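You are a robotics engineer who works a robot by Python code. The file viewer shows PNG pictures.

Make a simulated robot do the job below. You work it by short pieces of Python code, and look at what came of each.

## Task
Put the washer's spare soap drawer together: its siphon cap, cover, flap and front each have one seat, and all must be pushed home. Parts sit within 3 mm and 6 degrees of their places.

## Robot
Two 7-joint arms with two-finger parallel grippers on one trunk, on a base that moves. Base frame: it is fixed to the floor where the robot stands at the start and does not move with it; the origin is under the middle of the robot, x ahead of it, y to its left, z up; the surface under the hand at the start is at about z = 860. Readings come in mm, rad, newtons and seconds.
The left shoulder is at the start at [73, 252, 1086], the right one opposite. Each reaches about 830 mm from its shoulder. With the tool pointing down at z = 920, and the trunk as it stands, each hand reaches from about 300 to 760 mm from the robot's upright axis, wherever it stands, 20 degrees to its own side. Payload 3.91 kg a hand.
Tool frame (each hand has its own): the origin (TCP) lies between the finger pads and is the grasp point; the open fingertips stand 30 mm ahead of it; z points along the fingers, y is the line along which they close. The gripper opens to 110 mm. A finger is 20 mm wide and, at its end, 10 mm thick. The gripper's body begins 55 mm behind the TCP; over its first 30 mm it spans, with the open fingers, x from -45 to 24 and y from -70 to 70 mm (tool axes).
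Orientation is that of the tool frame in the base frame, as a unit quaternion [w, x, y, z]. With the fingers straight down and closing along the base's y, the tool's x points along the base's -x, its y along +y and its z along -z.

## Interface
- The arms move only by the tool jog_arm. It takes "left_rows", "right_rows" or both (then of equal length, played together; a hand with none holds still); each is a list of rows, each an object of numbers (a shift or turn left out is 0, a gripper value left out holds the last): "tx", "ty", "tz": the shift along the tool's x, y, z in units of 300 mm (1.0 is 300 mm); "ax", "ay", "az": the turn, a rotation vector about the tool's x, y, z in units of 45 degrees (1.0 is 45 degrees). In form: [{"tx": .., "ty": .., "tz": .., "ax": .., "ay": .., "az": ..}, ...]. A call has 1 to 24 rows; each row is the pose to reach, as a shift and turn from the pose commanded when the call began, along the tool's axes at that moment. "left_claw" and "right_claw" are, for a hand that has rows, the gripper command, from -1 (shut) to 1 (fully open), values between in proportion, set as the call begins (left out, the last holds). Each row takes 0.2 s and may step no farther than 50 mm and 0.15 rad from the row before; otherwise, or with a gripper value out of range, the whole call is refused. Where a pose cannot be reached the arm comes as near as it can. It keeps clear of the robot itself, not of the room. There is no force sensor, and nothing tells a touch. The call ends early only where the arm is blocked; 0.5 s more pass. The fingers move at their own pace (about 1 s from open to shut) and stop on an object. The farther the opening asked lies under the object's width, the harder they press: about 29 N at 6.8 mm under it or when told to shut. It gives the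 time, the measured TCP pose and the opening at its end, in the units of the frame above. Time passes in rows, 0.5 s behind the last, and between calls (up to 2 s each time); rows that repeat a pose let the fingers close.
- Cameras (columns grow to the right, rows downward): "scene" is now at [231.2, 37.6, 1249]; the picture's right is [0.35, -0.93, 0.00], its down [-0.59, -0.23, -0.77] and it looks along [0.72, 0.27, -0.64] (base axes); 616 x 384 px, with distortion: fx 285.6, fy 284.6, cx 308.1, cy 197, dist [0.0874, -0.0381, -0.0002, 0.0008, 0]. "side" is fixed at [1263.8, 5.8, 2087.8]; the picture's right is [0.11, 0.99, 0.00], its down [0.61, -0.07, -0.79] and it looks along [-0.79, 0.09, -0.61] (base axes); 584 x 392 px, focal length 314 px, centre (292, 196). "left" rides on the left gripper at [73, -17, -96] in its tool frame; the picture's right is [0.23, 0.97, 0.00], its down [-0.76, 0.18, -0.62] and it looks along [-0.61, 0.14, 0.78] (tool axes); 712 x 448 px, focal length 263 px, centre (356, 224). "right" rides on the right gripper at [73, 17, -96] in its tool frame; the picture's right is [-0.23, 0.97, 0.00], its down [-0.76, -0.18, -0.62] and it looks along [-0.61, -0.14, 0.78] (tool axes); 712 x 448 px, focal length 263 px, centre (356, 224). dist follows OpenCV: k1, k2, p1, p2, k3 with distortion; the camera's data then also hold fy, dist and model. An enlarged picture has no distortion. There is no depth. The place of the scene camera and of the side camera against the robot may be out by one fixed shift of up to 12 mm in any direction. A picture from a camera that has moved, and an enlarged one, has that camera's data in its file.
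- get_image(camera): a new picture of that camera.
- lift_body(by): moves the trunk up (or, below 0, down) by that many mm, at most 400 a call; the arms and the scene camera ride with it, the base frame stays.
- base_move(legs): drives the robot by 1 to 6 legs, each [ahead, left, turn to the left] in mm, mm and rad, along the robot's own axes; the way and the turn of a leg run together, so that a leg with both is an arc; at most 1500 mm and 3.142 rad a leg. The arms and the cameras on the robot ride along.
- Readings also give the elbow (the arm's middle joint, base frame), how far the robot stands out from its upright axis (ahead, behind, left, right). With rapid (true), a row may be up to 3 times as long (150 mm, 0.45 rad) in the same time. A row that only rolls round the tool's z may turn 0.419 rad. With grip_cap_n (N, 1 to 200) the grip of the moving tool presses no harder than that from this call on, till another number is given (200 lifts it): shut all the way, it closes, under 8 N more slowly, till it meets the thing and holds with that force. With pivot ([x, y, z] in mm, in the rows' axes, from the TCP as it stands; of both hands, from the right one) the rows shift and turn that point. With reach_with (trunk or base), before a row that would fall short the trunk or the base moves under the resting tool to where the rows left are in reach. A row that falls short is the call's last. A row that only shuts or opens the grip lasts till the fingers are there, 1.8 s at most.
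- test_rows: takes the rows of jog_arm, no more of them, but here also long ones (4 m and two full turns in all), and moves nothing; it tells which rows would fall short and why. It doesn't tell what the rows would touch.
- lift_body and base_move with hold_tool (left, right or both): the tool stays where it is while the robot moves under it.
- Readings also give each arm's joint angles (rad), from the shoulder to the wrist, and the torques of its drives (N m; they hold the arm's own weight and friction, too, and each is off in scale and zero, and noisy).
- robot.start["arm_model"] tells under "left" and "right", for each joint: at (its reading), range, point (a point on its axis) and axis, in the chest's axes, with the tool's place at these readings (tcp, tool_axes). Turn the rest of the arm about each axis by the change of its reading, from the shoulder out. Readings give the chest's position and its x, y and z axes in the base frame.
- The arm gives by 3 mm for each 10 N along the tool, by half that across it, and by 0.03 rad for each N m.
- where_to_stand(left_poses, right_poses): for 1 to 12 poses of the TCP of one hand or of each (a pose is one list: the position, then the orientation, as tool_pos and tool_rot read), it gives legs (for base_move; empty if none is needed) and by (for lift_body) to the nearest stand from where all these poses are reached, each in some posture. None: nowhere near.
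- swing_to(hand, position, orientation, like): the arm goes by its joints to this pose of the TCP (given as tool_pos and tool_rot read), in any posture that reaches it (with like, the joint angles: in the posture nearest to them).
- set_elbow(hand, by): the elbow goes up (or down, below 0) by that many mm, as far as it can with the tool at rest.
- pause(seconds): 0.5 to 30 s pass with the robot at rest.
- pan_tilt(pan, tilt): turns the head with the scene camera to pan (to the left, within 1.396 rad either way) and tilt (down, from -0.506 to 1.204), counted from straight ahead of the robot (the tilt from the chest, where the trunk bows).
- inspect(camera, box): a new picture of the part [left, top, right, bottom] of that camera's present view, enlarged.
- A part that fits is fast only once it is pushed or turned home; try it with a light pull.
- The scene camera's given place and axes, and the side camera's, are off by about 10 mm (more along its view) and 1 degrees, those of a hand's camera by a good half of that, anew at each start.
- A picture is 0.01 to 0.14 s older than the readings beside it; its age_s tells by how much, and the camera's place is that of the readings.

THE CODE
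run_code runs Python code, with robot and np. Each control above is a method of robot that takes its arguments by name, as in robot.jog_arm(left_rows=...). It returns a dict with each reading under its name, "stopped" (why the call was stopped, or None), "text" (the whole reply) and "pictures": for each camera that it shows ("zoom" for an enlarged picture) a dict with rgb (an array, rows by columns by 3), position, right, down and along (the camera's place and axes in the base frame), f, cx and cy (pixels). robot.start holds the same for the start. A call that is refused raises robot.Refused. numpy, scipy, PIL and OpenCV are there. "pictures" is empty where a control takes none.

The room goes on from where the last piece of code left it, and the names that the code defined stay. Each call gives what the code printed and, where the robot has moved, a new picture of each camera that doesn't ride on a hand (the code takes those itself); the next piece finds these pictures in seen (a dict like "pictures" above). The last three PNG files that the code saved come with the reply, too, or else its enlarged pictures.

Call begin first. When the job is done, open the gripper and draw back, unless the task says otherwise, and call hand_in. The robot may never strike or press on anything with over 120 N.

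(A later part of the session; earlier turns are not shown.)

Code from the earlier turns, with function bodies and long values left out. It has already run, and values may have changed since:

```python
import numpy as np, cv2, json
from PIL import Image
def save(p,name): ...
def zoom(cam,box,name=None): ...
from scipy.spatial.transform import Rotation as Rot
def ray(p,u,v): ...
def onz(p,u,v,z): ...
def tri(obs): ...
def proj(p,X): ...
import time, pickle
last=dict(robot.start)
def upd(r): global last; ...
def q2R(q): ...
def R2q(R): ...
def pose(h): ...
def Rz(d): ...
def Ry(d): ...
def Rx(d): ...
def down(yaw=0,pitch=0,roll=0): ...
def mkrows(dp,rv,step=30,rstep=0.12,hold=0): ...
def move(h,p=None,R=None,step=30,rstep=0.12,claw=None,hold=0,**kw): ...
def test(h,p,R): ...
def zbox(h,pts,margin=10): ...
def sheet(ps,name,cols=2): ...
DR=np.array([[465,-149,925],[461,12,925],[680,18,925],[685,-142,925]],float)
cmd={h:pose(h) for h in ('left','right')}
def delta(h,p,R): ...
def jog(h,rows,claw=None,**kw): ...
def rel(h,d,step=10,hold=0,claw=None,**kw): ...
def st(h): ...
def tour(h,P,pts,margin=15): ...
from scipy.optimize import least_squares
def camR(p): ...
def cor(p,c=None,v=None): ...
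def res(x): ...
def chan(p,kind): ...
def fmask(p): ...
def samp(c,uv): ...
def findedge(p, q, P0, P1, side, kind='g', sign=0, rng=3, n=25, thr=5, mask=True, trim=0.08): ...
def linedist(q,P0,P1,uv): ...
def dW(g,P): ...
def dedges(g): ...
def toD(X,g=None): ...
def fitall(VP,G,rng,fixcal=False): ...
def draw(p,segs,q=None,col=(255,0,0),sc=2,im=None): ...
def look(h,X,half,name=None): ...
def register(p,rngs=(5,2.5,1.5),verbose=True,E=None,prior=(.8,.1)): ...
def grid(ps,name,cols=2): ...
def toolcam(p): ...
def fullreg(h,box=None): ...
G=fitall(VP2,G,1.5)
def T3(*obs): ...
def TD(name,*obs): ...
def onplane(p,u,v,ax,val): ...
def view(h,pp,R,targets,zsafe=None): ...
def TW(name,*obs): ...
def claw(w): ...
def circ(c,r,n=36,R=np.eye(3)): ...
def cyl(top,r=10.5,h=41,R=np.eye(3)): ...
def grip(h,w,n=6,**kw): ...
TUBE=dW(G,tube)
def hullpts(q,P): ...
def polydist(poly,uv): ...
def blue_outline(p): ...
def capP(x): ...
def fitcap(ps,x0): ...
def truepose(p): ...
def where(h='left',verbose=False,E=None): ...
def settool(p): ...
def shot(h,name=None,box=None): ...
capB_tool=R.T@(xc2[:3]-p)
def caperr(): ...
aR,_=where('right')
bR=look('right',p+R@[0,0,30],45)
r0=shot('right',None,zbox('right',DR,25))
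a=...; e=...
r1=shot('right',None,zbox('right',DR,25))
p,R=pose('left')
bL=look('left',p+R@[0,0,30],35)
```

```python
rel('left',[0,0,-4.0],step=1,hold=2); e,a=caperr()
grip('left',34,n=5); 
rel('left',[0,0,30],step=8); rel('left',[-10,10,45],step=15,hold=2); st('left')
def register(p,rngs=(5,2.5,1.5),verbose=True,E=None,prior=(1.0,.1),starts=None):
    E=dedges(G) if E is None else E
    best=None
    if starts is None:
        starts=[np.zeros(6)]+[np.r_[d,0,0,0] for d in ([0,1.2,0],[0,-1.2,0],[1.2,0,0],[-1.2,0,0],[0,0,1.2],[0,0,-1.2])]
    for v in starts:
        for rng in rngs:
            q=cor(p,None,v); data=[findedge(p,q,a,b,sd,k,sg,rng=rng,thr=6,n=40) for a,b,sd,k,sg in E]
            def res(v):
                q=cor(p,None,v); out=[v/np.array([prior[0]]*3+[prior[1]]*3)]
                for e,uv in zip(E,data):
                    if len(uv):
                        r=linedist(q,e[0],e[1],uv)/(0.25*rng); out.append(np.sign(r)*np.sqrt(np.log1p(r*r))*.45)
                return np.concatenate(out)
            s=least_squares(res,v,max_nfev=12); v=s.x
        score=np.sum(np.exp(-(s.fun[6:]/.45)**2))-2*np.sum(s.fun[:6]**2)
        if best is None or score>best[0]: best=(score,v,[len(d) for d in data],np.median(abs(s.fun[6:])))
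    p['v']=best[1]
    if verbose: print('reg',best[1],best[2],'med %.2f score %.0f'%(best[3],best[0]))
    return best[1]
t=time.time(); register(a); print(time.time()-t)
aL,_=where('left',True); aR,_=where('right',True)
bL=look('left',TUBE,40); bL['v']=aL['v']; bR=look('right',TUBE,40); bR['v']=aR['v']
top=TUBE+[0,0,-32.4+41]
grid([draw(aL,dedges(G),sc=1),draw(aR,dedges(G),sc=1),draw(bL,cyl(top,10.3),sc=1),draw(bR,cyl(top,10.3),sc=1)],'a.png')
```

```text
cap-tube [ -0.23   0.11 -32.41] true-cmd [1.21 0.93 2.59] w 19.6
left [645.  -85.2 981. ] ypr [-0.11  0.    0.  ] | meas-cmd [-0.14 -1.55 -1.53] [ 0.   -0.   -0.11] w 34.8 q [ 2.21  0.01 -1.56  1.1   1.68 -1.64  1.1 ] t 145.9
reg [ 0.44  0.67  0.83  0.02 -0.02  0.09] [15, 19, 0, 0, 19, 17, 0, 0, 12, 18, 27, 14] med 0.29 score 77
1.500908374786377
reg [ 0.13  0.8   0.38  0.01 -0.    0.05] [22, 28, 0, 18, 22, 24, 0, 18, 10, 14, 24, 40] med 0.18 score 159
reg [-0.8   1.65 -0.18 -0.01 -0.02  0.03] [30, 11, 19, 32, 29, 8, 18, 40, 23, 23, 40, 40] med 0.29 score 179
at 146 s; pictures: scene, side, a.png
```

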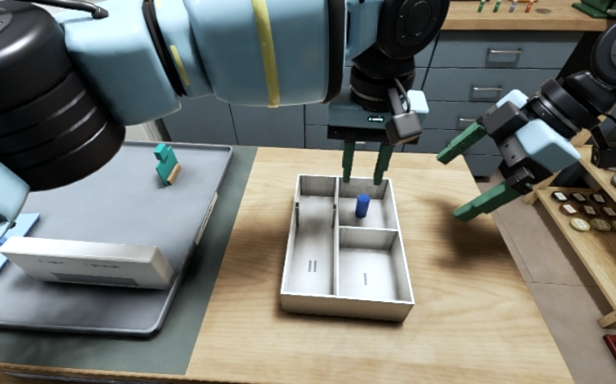

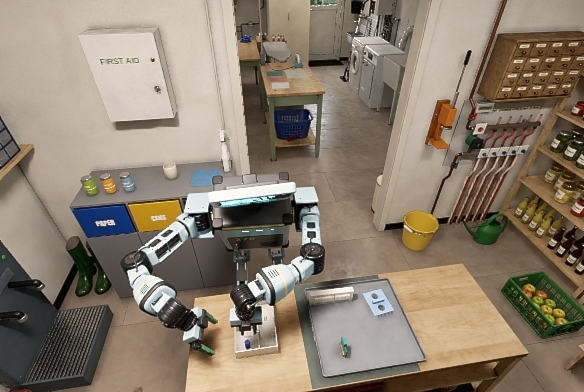

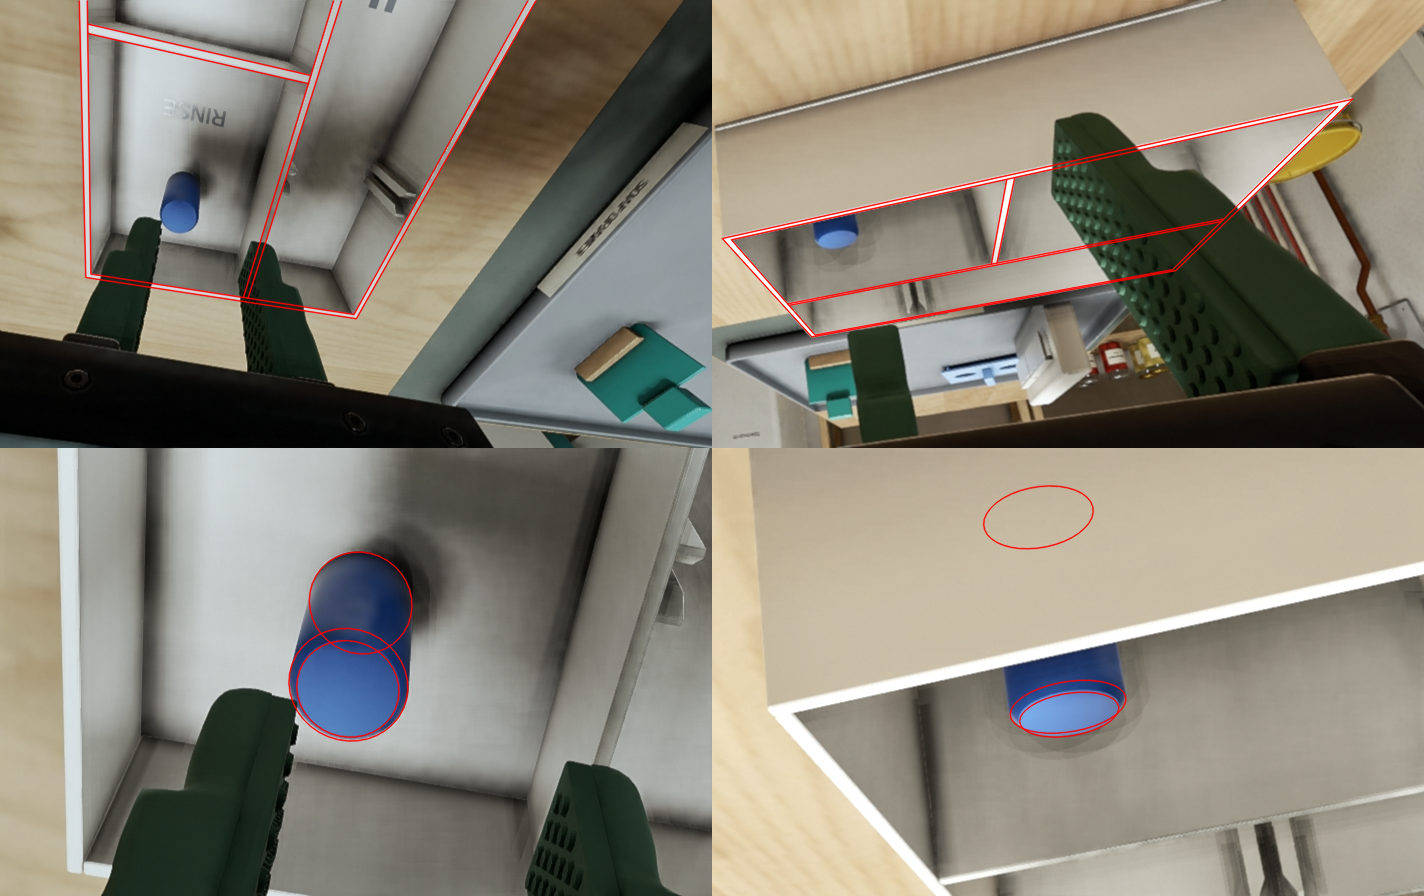

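```python
zc_=look('right',[520,472,872],60)
def rect(c,R,lx,ly,z=0):
    P=np.array([[-lx,-ly,z],[lx,-ly,z],[lx,ly,z],[-lx,ly,z]])*[.5,.5,1]@R.T+c
    return [(P[i],P[(i+1)%4]) for i in range(4)]
def coverE(c,R): return rect(c,R,112.6,91.6)+rect(c,R,10,55,15.3)+circ(c+R@[30.2,0,0],15,R=R)+circ(c+R@[-30.2,0,0],15,R=R)
CVc=np.array([520,472,875.2]); CVR=Rz(10.8)
move('left',[630,-50,1040],down(0))
move('left',[580,250,1040],down(-50))
move('left',[520,472,1020],down(-79.2),claw=claw(36))
move('left',[520,472,945],down(-79.2),step=15,hold=3); st('left')
k1=look('left',CVc,75); print(k1['tp'])
Image.fromarray(draw(k1,coverE(CVc,CVR))).save('a.png'); save(zc_,'b.png')
```

```text
left [520.5 471.1 944.1] ypr [-79.13  -0.07  -0.09] | meas-cmd [ 0.5 -0.9 -0.9] [-0.09  0.07  0.07] w 35.6 q [ 2.01  1.45 -1.42  1.74  1.58 -1.66 -1.09] t 153.5
[521.91 472.11 945.87]
at 154 s; pictures: scene, side, a.png, b.png
```

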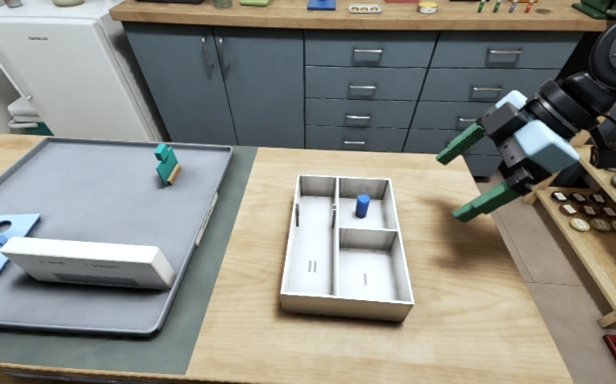

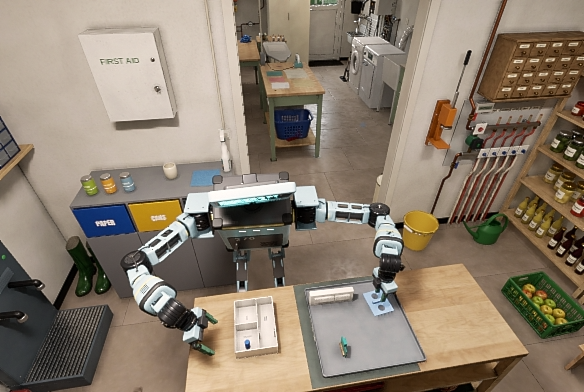

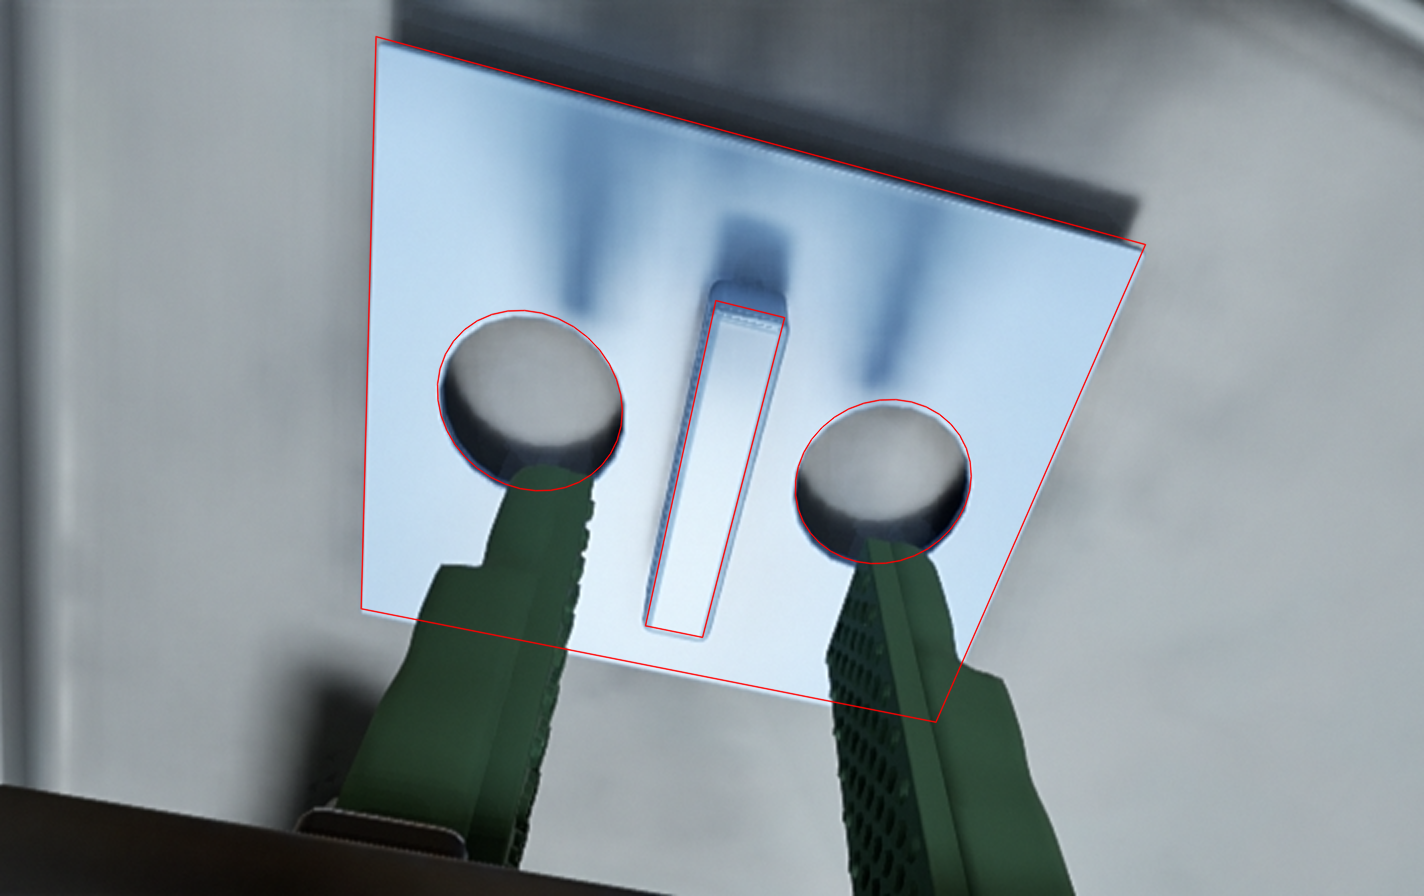

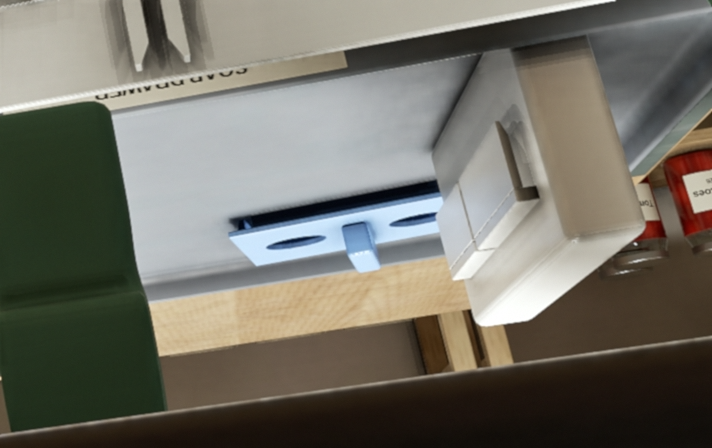

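```python
def fitrigid(ps,Ef,c0,R0,rngs=(6,3,1.5),qf=None,prior=(3,1.0),thr=6,mask=True,verbose=True):
    # Ef(c,R) -> edges with side/kind/sign
    qs=[(qf or cor)(p) for p in ps]; x=np.zeros(6)
    def P(x): return c0+x[:3],Rot.from_rotvec(np.radians(x[3:])).as_matrix()@R0
    pr=np.array([prior[0]]*3+[prior[1]]*3) if len(prior)==2 else np.array(prior)
    for rng in rngs:
        E=Ef(*P(x)); data=[[findedge(p,q,a,b,sd,k,sg,rng=rng,thr=thr,n=30,mask=mask) for a,b,sd,k,sg in E] for p,q in zip(ps,qs)]
        def res(x):
            E=Ef(*P(x)); out=[x/pr]
            for q,d in zip(qs,data):
                for e,uv in zip(E,d):
                    if len(uv):
                        r=linedist(q,e[0],e[1],uv)/(0.25*rng); out.append(np.sign(r)*np.sqrt(np.log1p(r*r))*.6)
            return np.concatenate(out)
        s=least_squares(res,x); x=s.x
    if verbose: print('fit',x,[[len(u) for u in d] for d in data],'med %.2f'%np.median(abs(s.fun[6:])))
    return P(x)
def coverF(c,R):
    return [(a,b,sd,'rb',-1) for (a,b),sd in zip(rect(c,R,112.6,91.6),[-R[:,1],R[:,0],R[:,1],-R[:,0]])]
rel('left',[-1.6,-0.8,-37.5],step=8,hold=2,claw=claw(24)); st('left')
k2=look('left',CVc,70); print(k2['tp'])
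c,R=fitrigid([k2],coverF,CVc,CVR,prior=(3,3,3,.2,.2,1))
print('in tool',k2['tR'].T@(c-k2['tp']),Rot.from_matrix(k2['tR'].T@R).as_euler('ZYX',degrees=True))
Image.fromarray(draw(k2,coverE(c,R))).save('a.png')
```

```text
left [518.3 470.3 906.9] ypr [-79.13   0.02  -0.16] | meas-cmd [-0.1 -0.9 -0.6] [-0.02  0.16  0.07] w 23.5 q [ 1.94  1.46 -1.45  1.75  1.55 -1.56 -1.09] t 155.0
[518.86 472.7  907.22]
fit [-0.92  0.86  0.27 -0.03 -0.04 -0.23] [[12, 28, 0, 30]] med 0.10
in tool [ 0.1   0.33 31.75] [ 90.26   0.17 179.94]
at 155 s; pictures: scene, side, a.png
```

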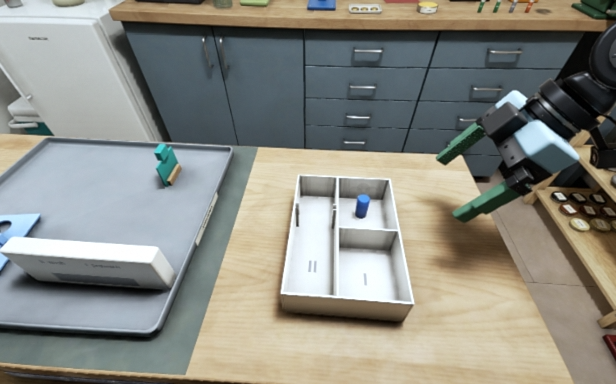

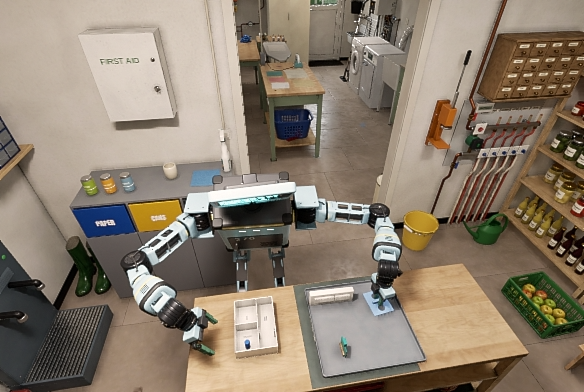

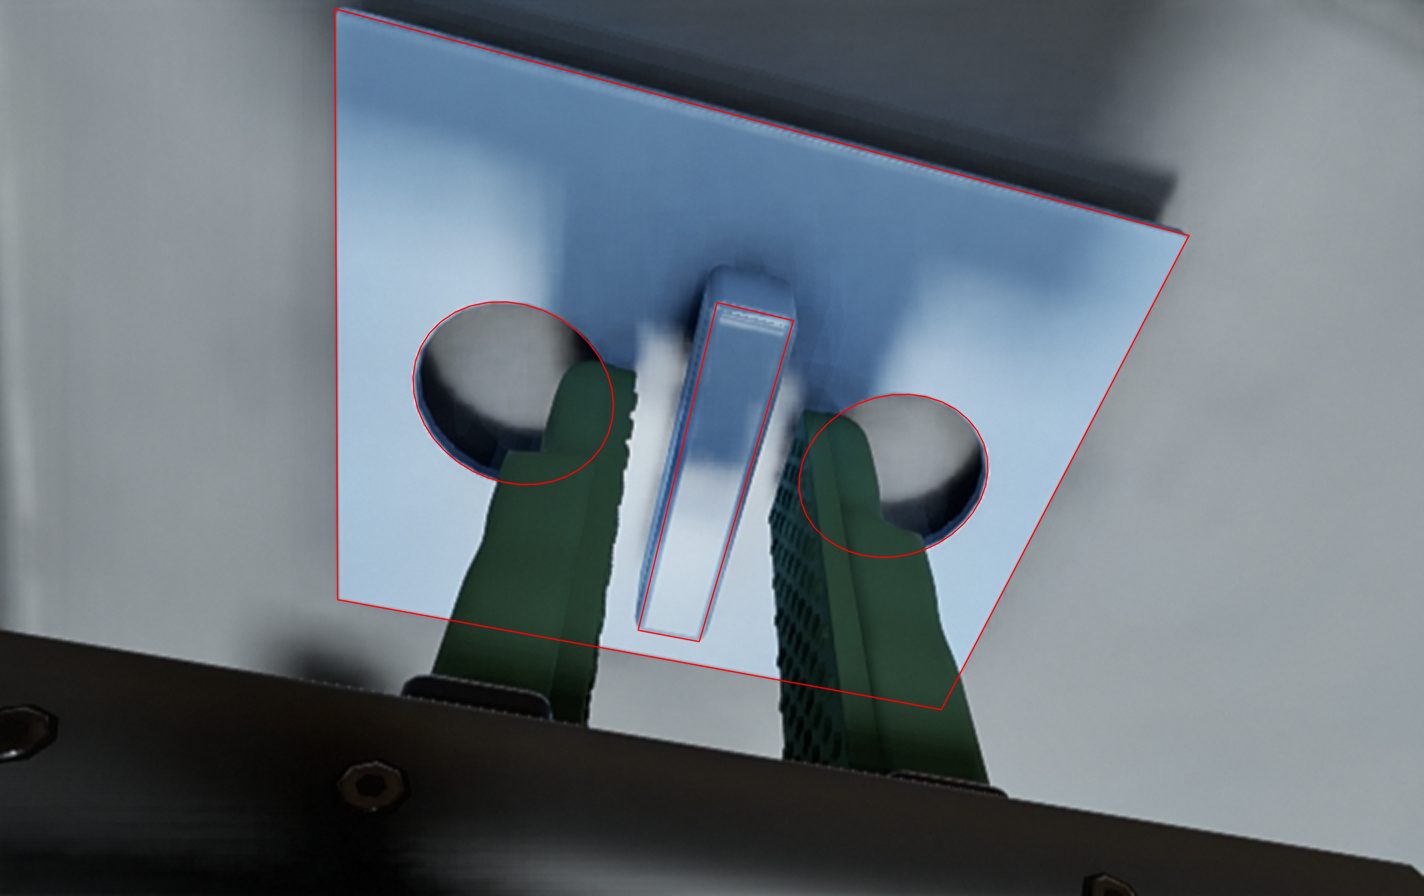

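```python
def coverF(c,R):
    E=[(a,b,sd,'rb',-1) for (a,b),sd in zip(rect(c,R,112.6,91.6),[-R[:,1],R[:,0],R[:,1],-R[:,0]])]
    E[2]=E[2][:3]+('g',-1)
    return E
cvT=k2['tR'].T@(c-k2['tp']); cvTR=k2['tR'].T@R
grip('left',0,grip_cap_n=28); st('left')
rel('left',[0,0,25],step=6); rel('left',[0,0,85],step=20,hold=2); st('left')
p,R=pose('left')
k3=look('left',p+R@cvT,75)
cvT,cvTR=fitrigid([k3],coverF,cvT,cvTR,qf=toolcam,prior=(2,1))
print('in tool',cvT,Rot.from_matrix(cvTR).as_euler('ZYX',degrees=True))
Image.fromarray(draw(k3,coverE(cvT,cvTR),toolcam(k3))).save('a.png')
```

```text
left [518.1 470.4 907.2] ypr [-79.13   0.02  -0.16] | meas-cmd [-0.3 -0.8 -0.3] [-0.02  0.16  0.07] w 10.9 q [ 1.94  1.46 -1.45  1.75  1.55 -1.56 -1.09] t 156.6
left [ 518.4  470.7 1016. ] ypr [-79.13  -0.07  -0.09] | meas-cmd [ 0.  -0.5 -1.5] [-0.09  0.07  0.07] w 10.9 q [ 2.08  1.41 -1.27  1.7   1.61 -1.87 -1.09] t 159.4
fit [-0.41 -0.34  0.48  0.05  0.09 -0.05] [[9, 30, 22, 30]] med 0.09
in tool [-0.31 -0.01 32.23] [  90.21    0.13 -179.97]
at 159 s; pictures: scene, side, a.png
```

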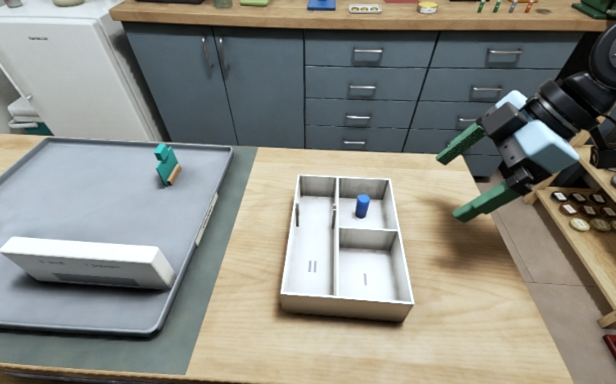

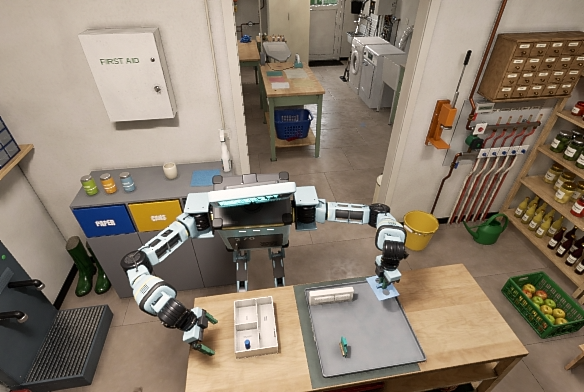

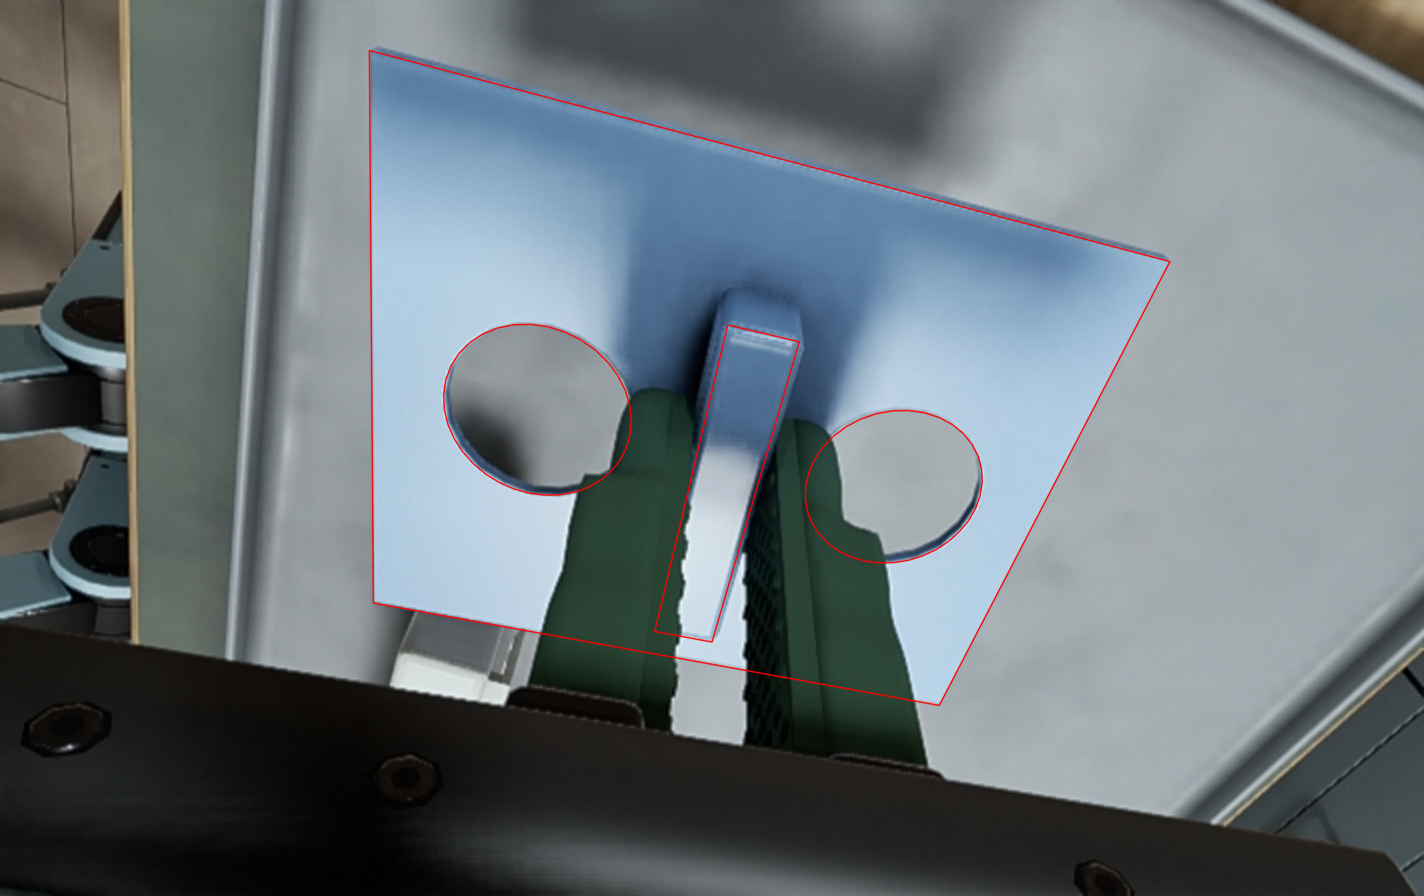

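```python
move('left',[560,400,1040],down(-80))
move('left',[640,0,1040],down(-87.4))
t=test('left',[640,-30,1010],down(-87.4,-45)); print(t)
if 'every' in t:
    move('left',[640,-30,1010],down(-87.4,-45),hold=2); st('left')
    p,R=pose('left')
    u1=look('right',p+R@cvT,65)
    Image.fromarray(cv2.resize(np.clip(255*(u1['rgb']/255.)**.6,0,255).astype(np.uint8)[::-1,::-1],None,fx=2,fy=2,interpolation=cv2.INTER_CUBIC)).save('a.png')
```

```text
every row is in reach
left [ 639.7  -30.1 1010.3] ypr [-87.14 -45.08  -0.14] | meas-cmd [-0.3 -0.1  0.3] [-0.08  0.09  0.17] w 10.9 q [ 1.78  0.45 -1.    1.57  1.66 -1.3  -0.52] t 165.8
at 166 s; pictures: scene, side, a.png
```

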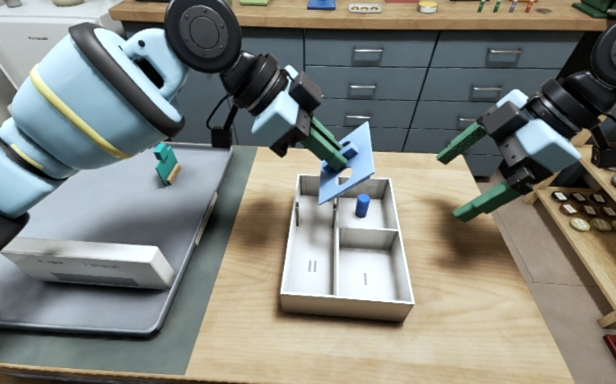

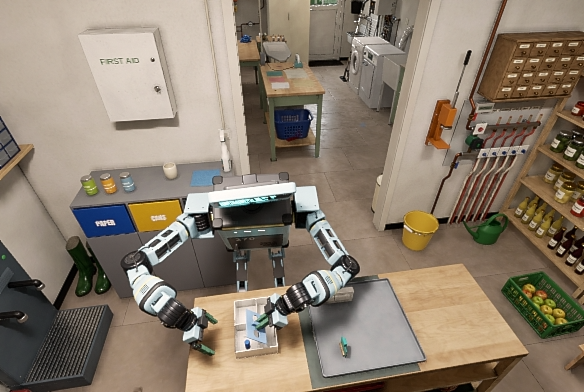

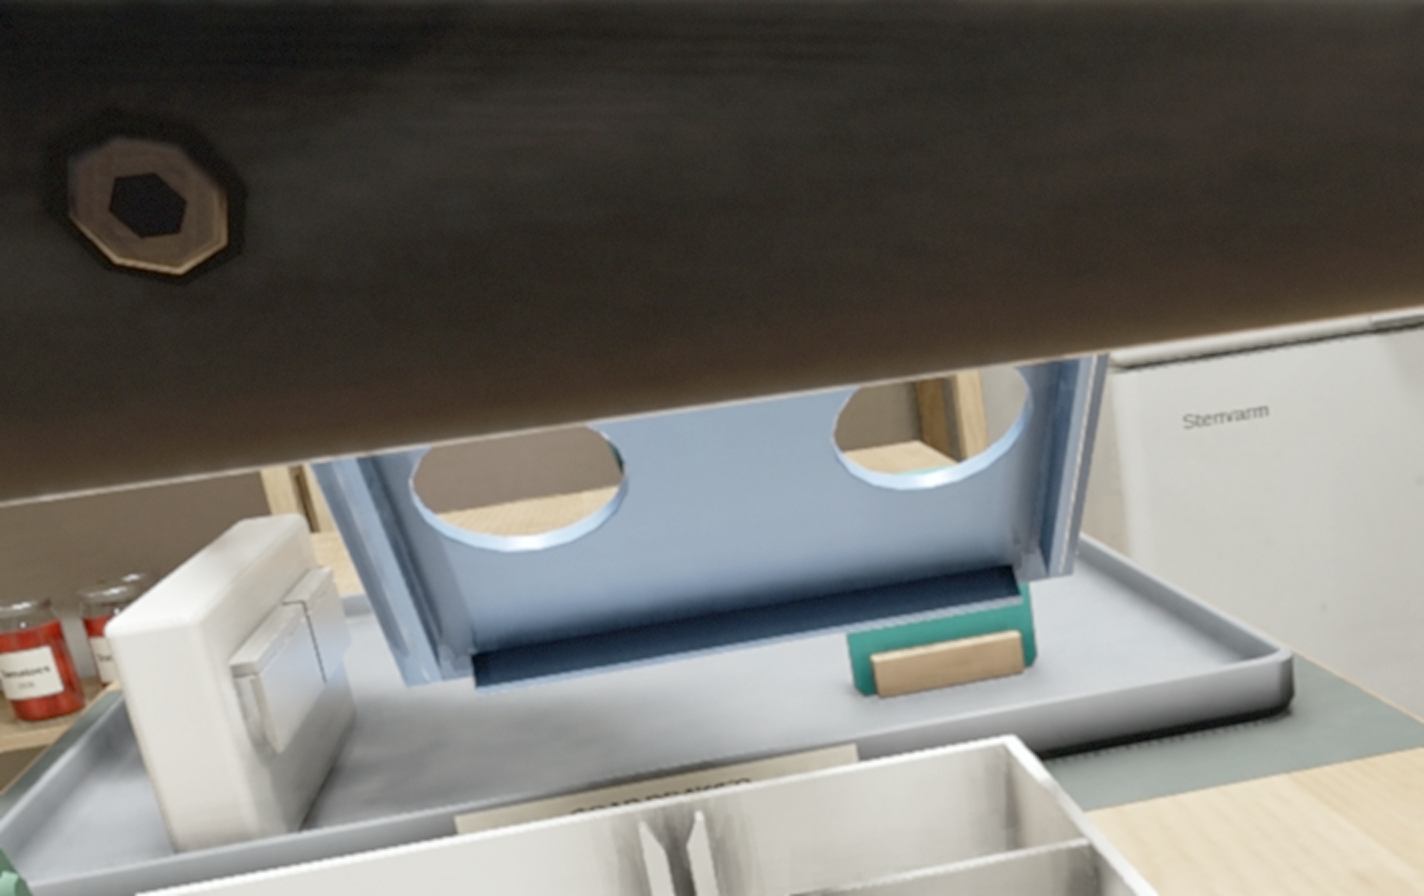

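```python
def addmask(p,Ptool_sets,owner=None,grow=5):
    # mask convex hulls of held part; Ptool in the tool frame of the left hand
    m=fmask(p).astype(np.uint8)
    for P in Ptool_sets:
        if p['hand']=='left': q=toolcam(p); PP=P
        else: q=cor(p); PP=P@owner[1].T+owner[0]
        mm=np.zeros_like(m); cv2.fillConvexPoly(mm,hullpts(q,PP).astype(np.int32),1); m|=cv2.dilate(mm,np.ones((2*grow+1,)*2,np.uint8))
    p['_m2']=m>0
def boxP(c,R,lo,hi):
    return np.array([[x,y,z] for x in (lo[0],hi[0]) for y in (lo[1],hi[1]) for z in (lo[2],hi[2])])@R.T+c
HELD=[boxP(cvT,cvTR,[-56.5,-46,-11],[56.5,46,0])]
def where(h='left',verbose=False,E=None,owner=None):
    a=shot(h,None,zbox(h,DR,15))
    m0=fmask(a).copy()
    if HELD and (h=='left' or owner is not None): addmask(a,HELD,owner); a['_m']=a['_m2']
    register(a,verbose=verbose,E=E); a['_m']=m0
    return a,truepose(a)
def parterr(pT,pTR,seat,seatR,verbose=True):
    a,(p,R)=where(verbose=verbose); c=p+R@pT; Rr=R@pTR
    e=c-seat; er=Rot.from_matrix(Rr@seatR.T).as_rotvec(degrees=True)
    print('err',e,'rot',er,'true-cmd',p-cmd['left'][0],'tq',last['left_joint torques'][:3]); return e,er,a
def correct(d,er=None,pivot=None,step=3,hold=2):
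    p0,R0=cmd['left']; Q=np.eye(3) if er is None else Rot.from_rotvec(-np.array(er),degrees=True).as_matrix()
    pv=p0 if pivot is None else p0+R0@pivot
    return move('left',pv+Q@(p0-pv)+np.array(d),Q@R0,step=step,hold=hold)
CSEAT=dW(G,[53.2,-33.8,3]); CSR=Rz(G[3]); print(CSEAT)
move('left',[640,-30,1020],down(-87.4))
Rt=CSR@cvTR.T
move('left',CSEAT+[0,0,55]-Rt@cvT,Rt)
move('left',CSEAT+[0,0,25]-Rt@cvT,Rt,step=10,hold=2); st('left')
e,er,a=parterr(cvT,cvTR,CSEAT,CSR)
tp=truepose(a)
aR,_=where('right',True,owner=tp)
bR=look('right',CSEAT,60); bR['v']=aR['v']
Ec=coverE(tp[0]+tp[1]@cvT,tp[1]@cvTR)
Image.fromarray(draw(a,dedges(G)+Ec)).save('a.png'); Image.fromarray(draw(bR,dedges(G)+Ec)).save('b.png')
```

```text
[638.   -93.29 919.22]
left [639.8 -94.2 976.7] ypr [-87.41  -0.     0.16] | meas-cmd [ 1.73 -1.24  0.25] [ 0.04 -0.29 -0.22] w 10.9 q [ 2.09 -0.02 -1.39  1.11  1.5  -1.74 -0.4 ] t 169.7
reg [0.01 0.65 0.73 0.01 0.02 0.04] [17, 0, 22, 15, 17, 0, 23, 11, 18, 14, 0, 0] med 0.24 score 95
err [ 1.15  0.41 26.18] rot [ 0.01 -0.27 -0.19] true-cmd [1.   0.4  1.18] tq [21.02, -0.03, 8.17]
reg [-1.2   1.4  -0.1  -0.01  0.01  0.01] [17, 0, 18, 0, 29, 0, 18, 7, 5, 4, 0, 0] med 0.20 score 51
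at 170 s; pictures: scene, side, a.png, b.png
```

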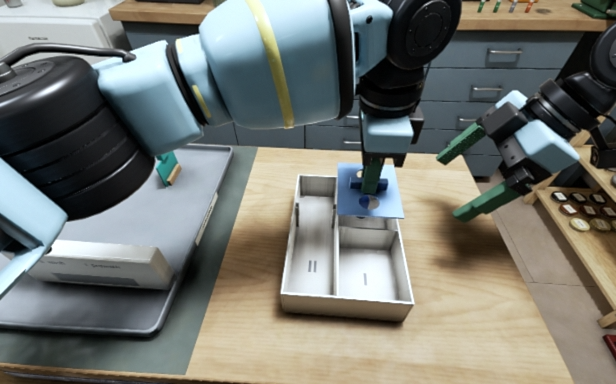

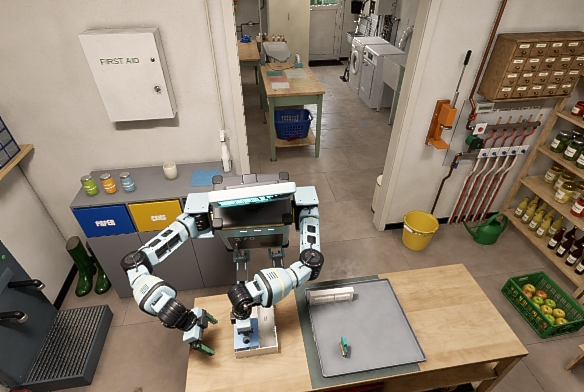

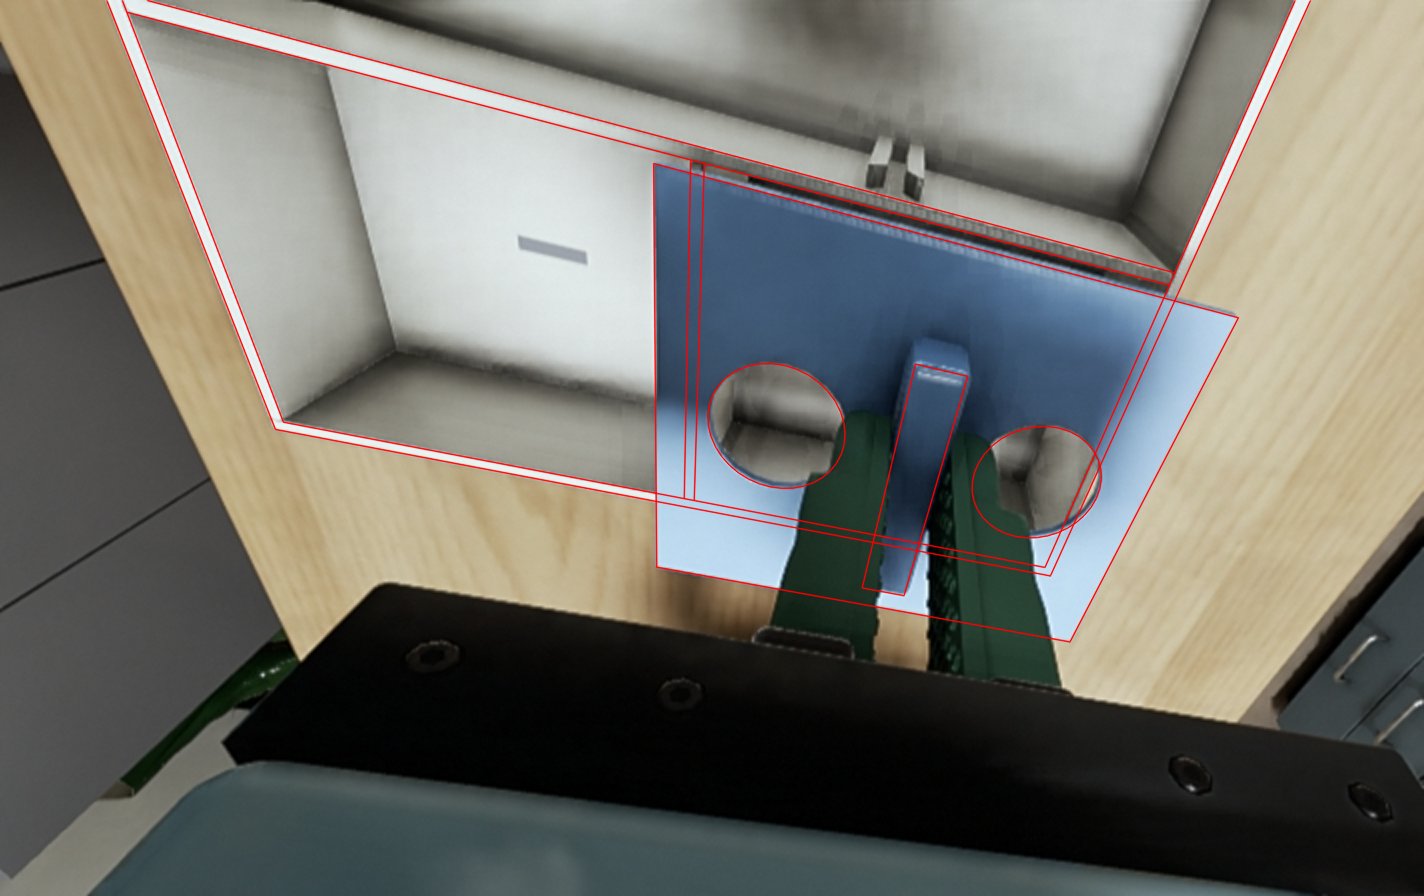

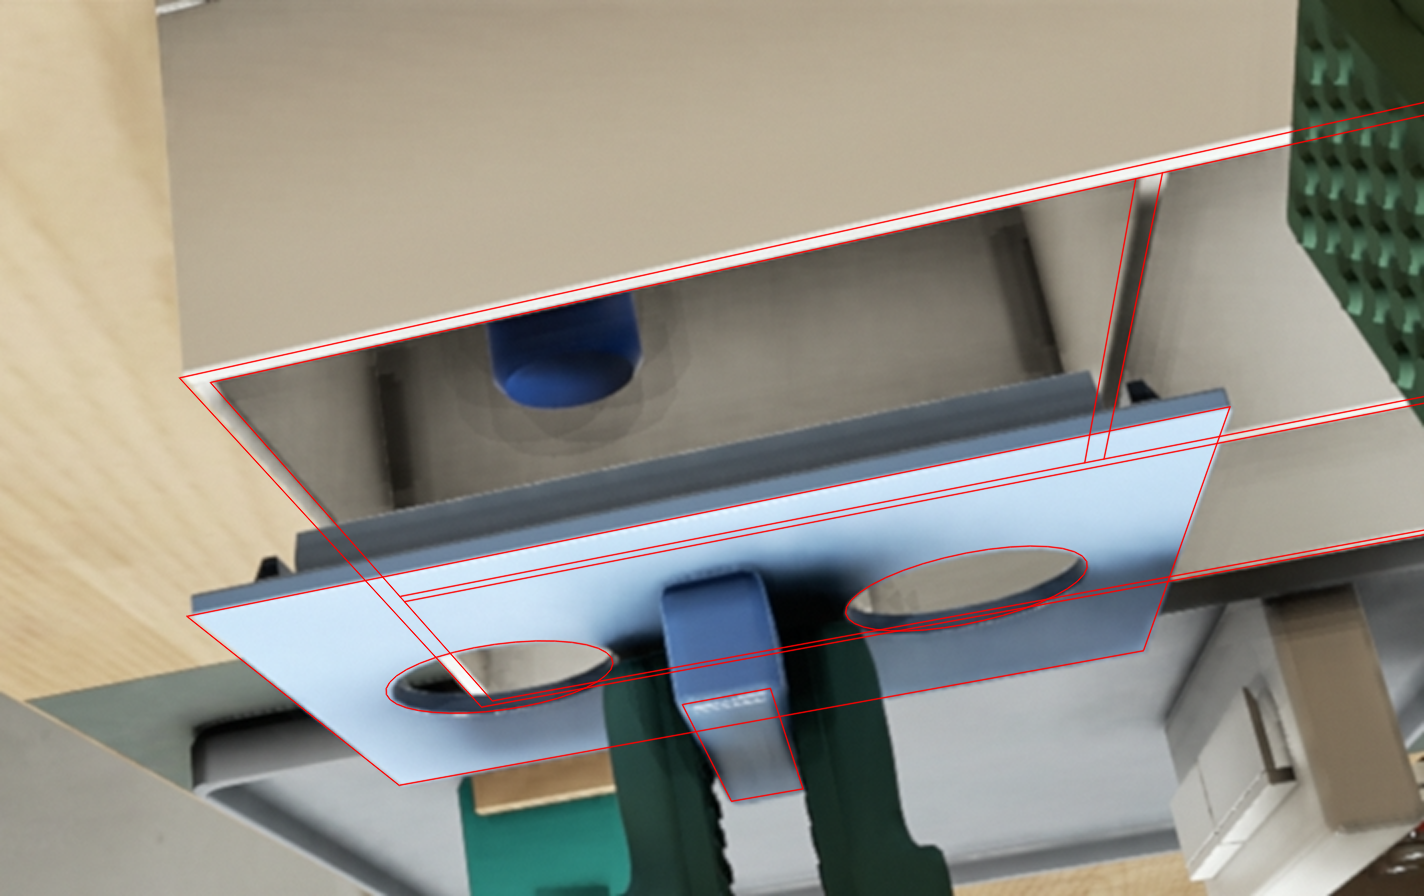

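```python
correct([-e[0],-e[1],-15],er,cvT,step=4); e,er,a=parterr(cvT,cvTR,CSEAT,CSR)
correct([-e[0],-e[1],-5],er*.5,cvT,step=2); e,er,a=parterr(cvT,cvTR,CSEAT,CSR)
for i in range(6):
    rel('left',[0,0,-2.5],step=1.5,hold=1); e,er,a=parterr(cvT,cvTR,CSEAT,CSR,False)
    if truepose(a)[0][2]-cmd['left'][0][2]>5.5: break
tp=truepose(a)
aR,_=where('right',True,owner=tp)
bR=look('right',CSEAT,60); bR['v']=aR['v']
Ec=coverE(tp[0]+tp[1]@cvT,tp[1]@cvTR)
Image.fromarray(draw(a,dedges(G)+Ec)).save('a.png'); Image.fromarray(draw(bR,[])).save('b.png')
```

```text
reg [-0.86  0.66  0.4  -0.02  0.02  0.02] [18, 0, 22, 14, 18, 0, 23, 11, 17, 13, 0, 0] med 0.14 score 99
err [-0.16  0.86 10.98] rot [0.08 0.15 0.19] true-cmd [0.92 1.21 0.98] tq [21.03, 0.48, 8.21]
reg [0.26 0.37 0.29 0.02 0.01 0.05] [18, 0, 22, 14, 17, 0, 22, 12, 17, 11, 0, 0] med 0.18 score 98
err [-0.38  0.13  6.28] rot [-0.03  0.07  0.15] true-cmd [0.54 1.38 1.28] tq [20.16, 0.43, 8.58]
err [-0.41  0.25  4.22] rot [ 0.05 -0.04  0.21] true-cmd [0.44 1.46 1.72] tq [20.17, 0.57, 7.79]
err [-0.23 -0.02  0.7 ] rot [0.01 0.06 0.13] true-cmd [0.68 1.21 0.7 ] tq [20.41, 0.26, 7.95]
err [-0.01 -0.48 -0.02] rot [ 0.02 -0.    0.13] true-cmd [0.86 0.75 2.48] tq [18.78, -0.75, 6.89]
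err [-0.02 -0.49 -0.02] rot [ 0.03 -0.    0.13] true-cmd [0.85 0.73 4.98] tq [16.73, -1.38, 5.86]
err [-0.02 -0.5  -0.04] rot [ 0.01 -0.03  0.12] true-cmd [0.85 0.73 7.46] tq [14.06, -0.02, 4.73]
reg [-0.92  0.84  0.24 -0.02  0.03  0.01] [0, 2, 15, 4, 11, 3, 18, 10, 8, 8, 0, 0] med 0.20 score 43
at 176 s; pictures: scene, side, a.png, b.png
```

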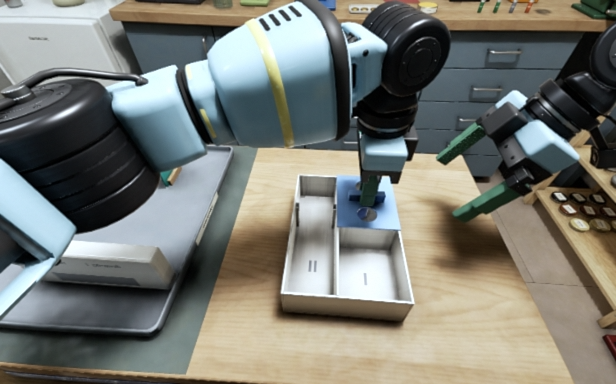

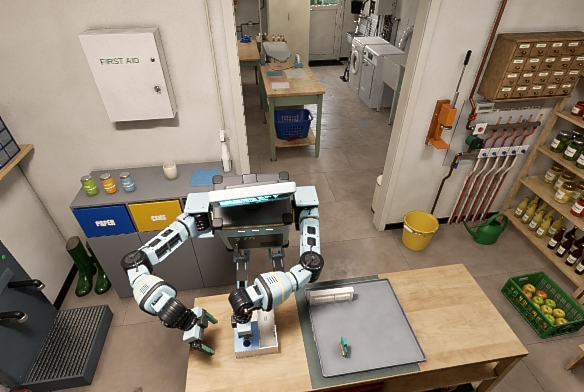

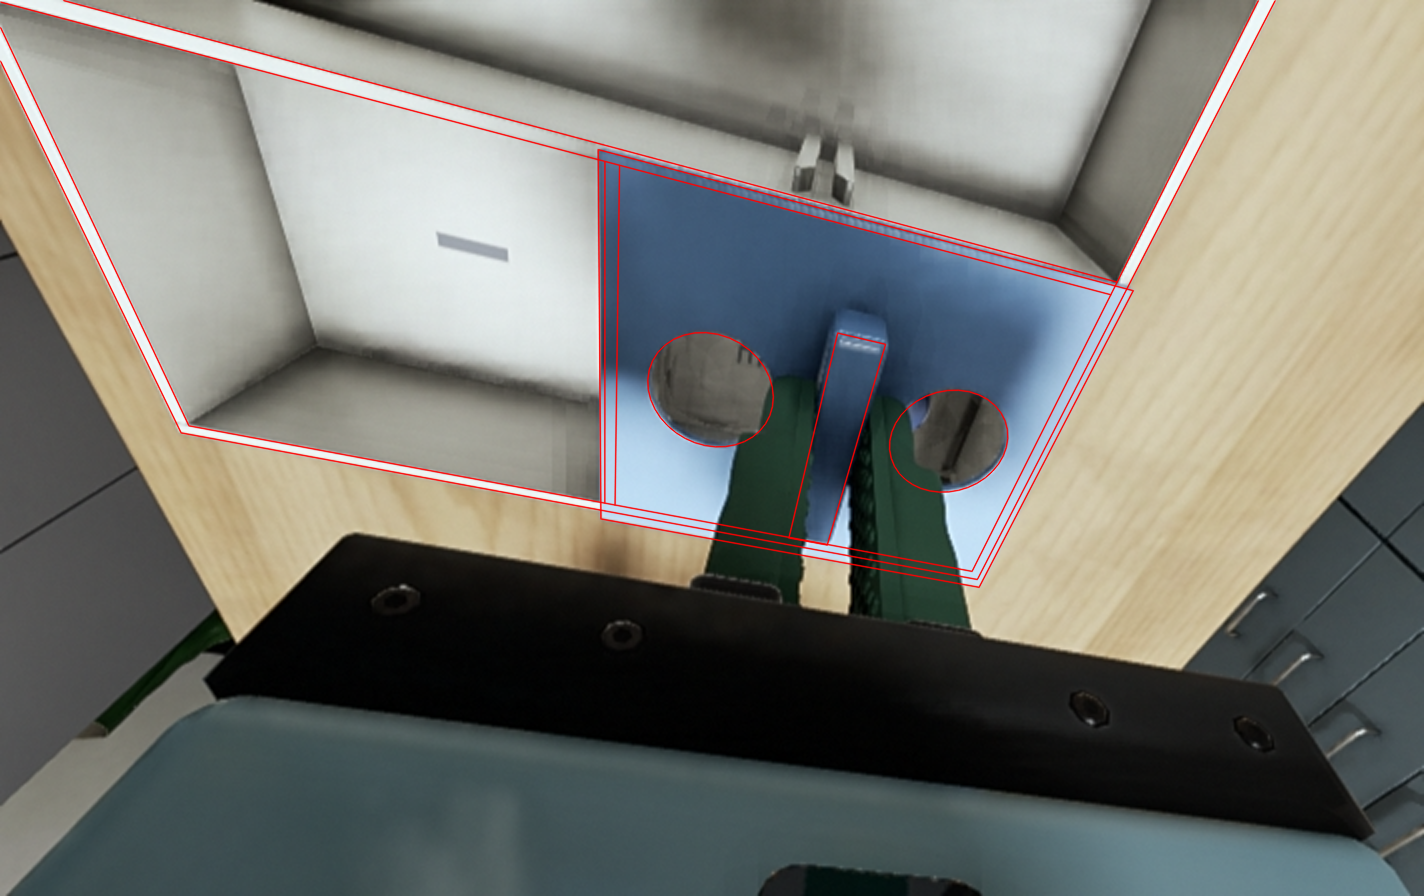

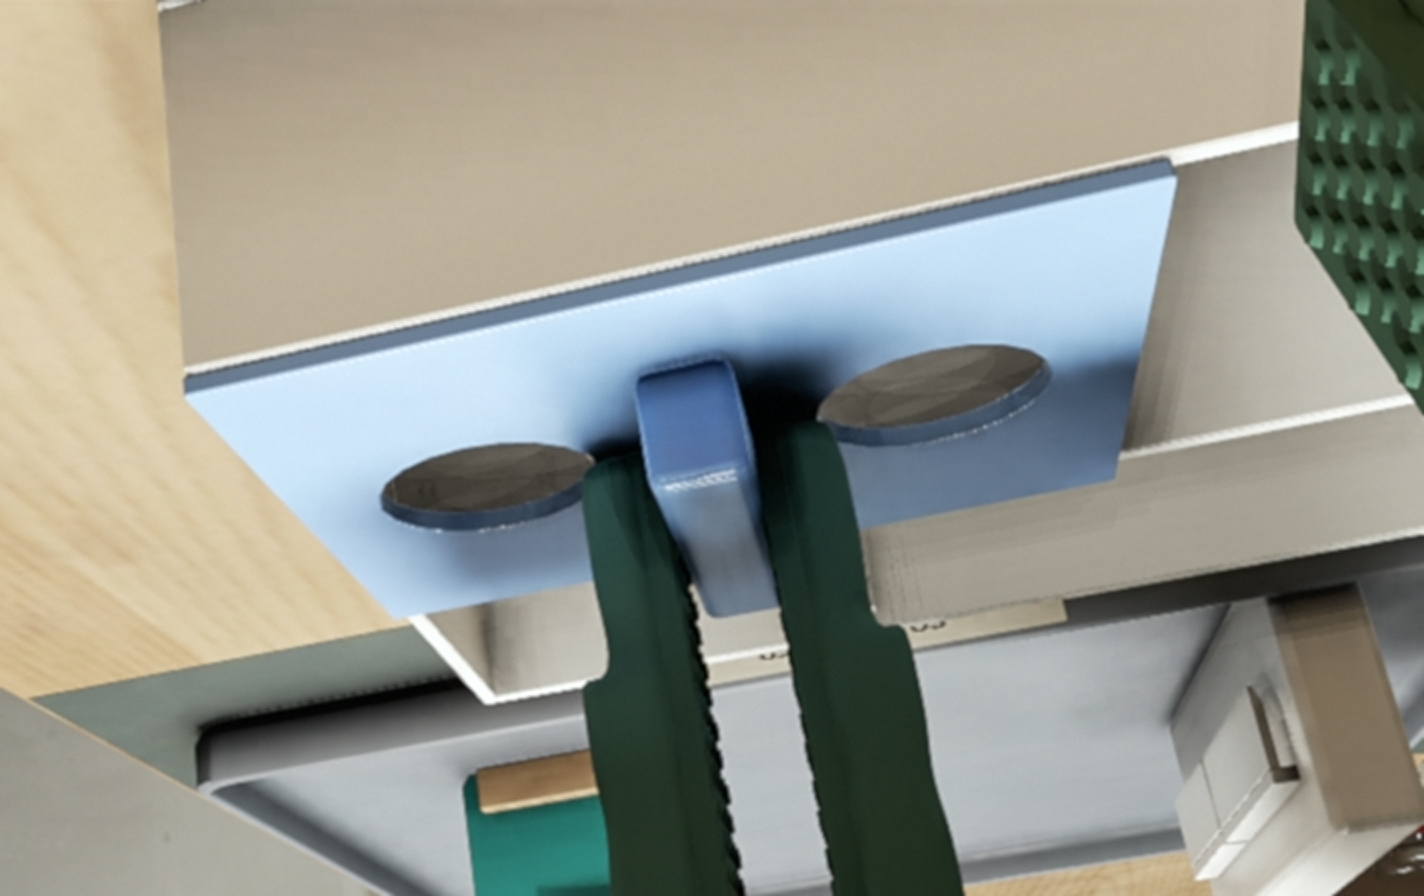

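```python
rel('left',[0,0,-2],step=1,hold=3); e,er,a=parterr(cvT,cvTR,CSEAT,CSR,False)
rel('left',[0,0,8.3],step=2,hold=1); e,er,a=parterr(cvT,cvTR,CSEAT,CSR,False)
bx=zbox('right',np.array([dW(G,[110,-80,0]),dW(G,[110,-80,-55]),dW(G,[0,-80,-55]),dW(G,[50,0,20])]),8)
r0=shot('right',None,bx)
rel('left',[0,0,3.3],step=1,hold=3); e,er,a=parterr(cvT,cvTR,CSEAT,CSR,False)
r1=shot('right',None,bx)
rel('left',[0,0,-4.5],step=1,hold=2); e,er,a=parterr(cvT,cvTR,CSEAT,CSR,False)
r2=shot('right',None,bx)
grid([r0,r1,r2],'a.png')
```

```text
err [-0.02 -0.52 -0.04] rot [ 0.01 -0.09  0.12] true-cmd [0.81 0.71 9.46] tq [12.21, -0.17, 3.43]
err [-0.02 -0.51 -0.03] rot [ 0.02 -0.06  0.12] true-cmd [0.83 0.71 1.17] tq [19.9, 0.22, 8.23]
err [ 0.35 -0.43 -0.37] rot [-0.15  0.2   0.13] true-cmd [ 1.34  0.89 -2.47] tq [21.61, -0.13, 8.77]
err [ 0.05 -0.42 -0.14] rot [0.01 0.23 0.12] true-cmd [1.06 0.81 2.26] tq [18.81, -0.47, 7.24]
at 181 s; pictures: scene, side, a.png
```

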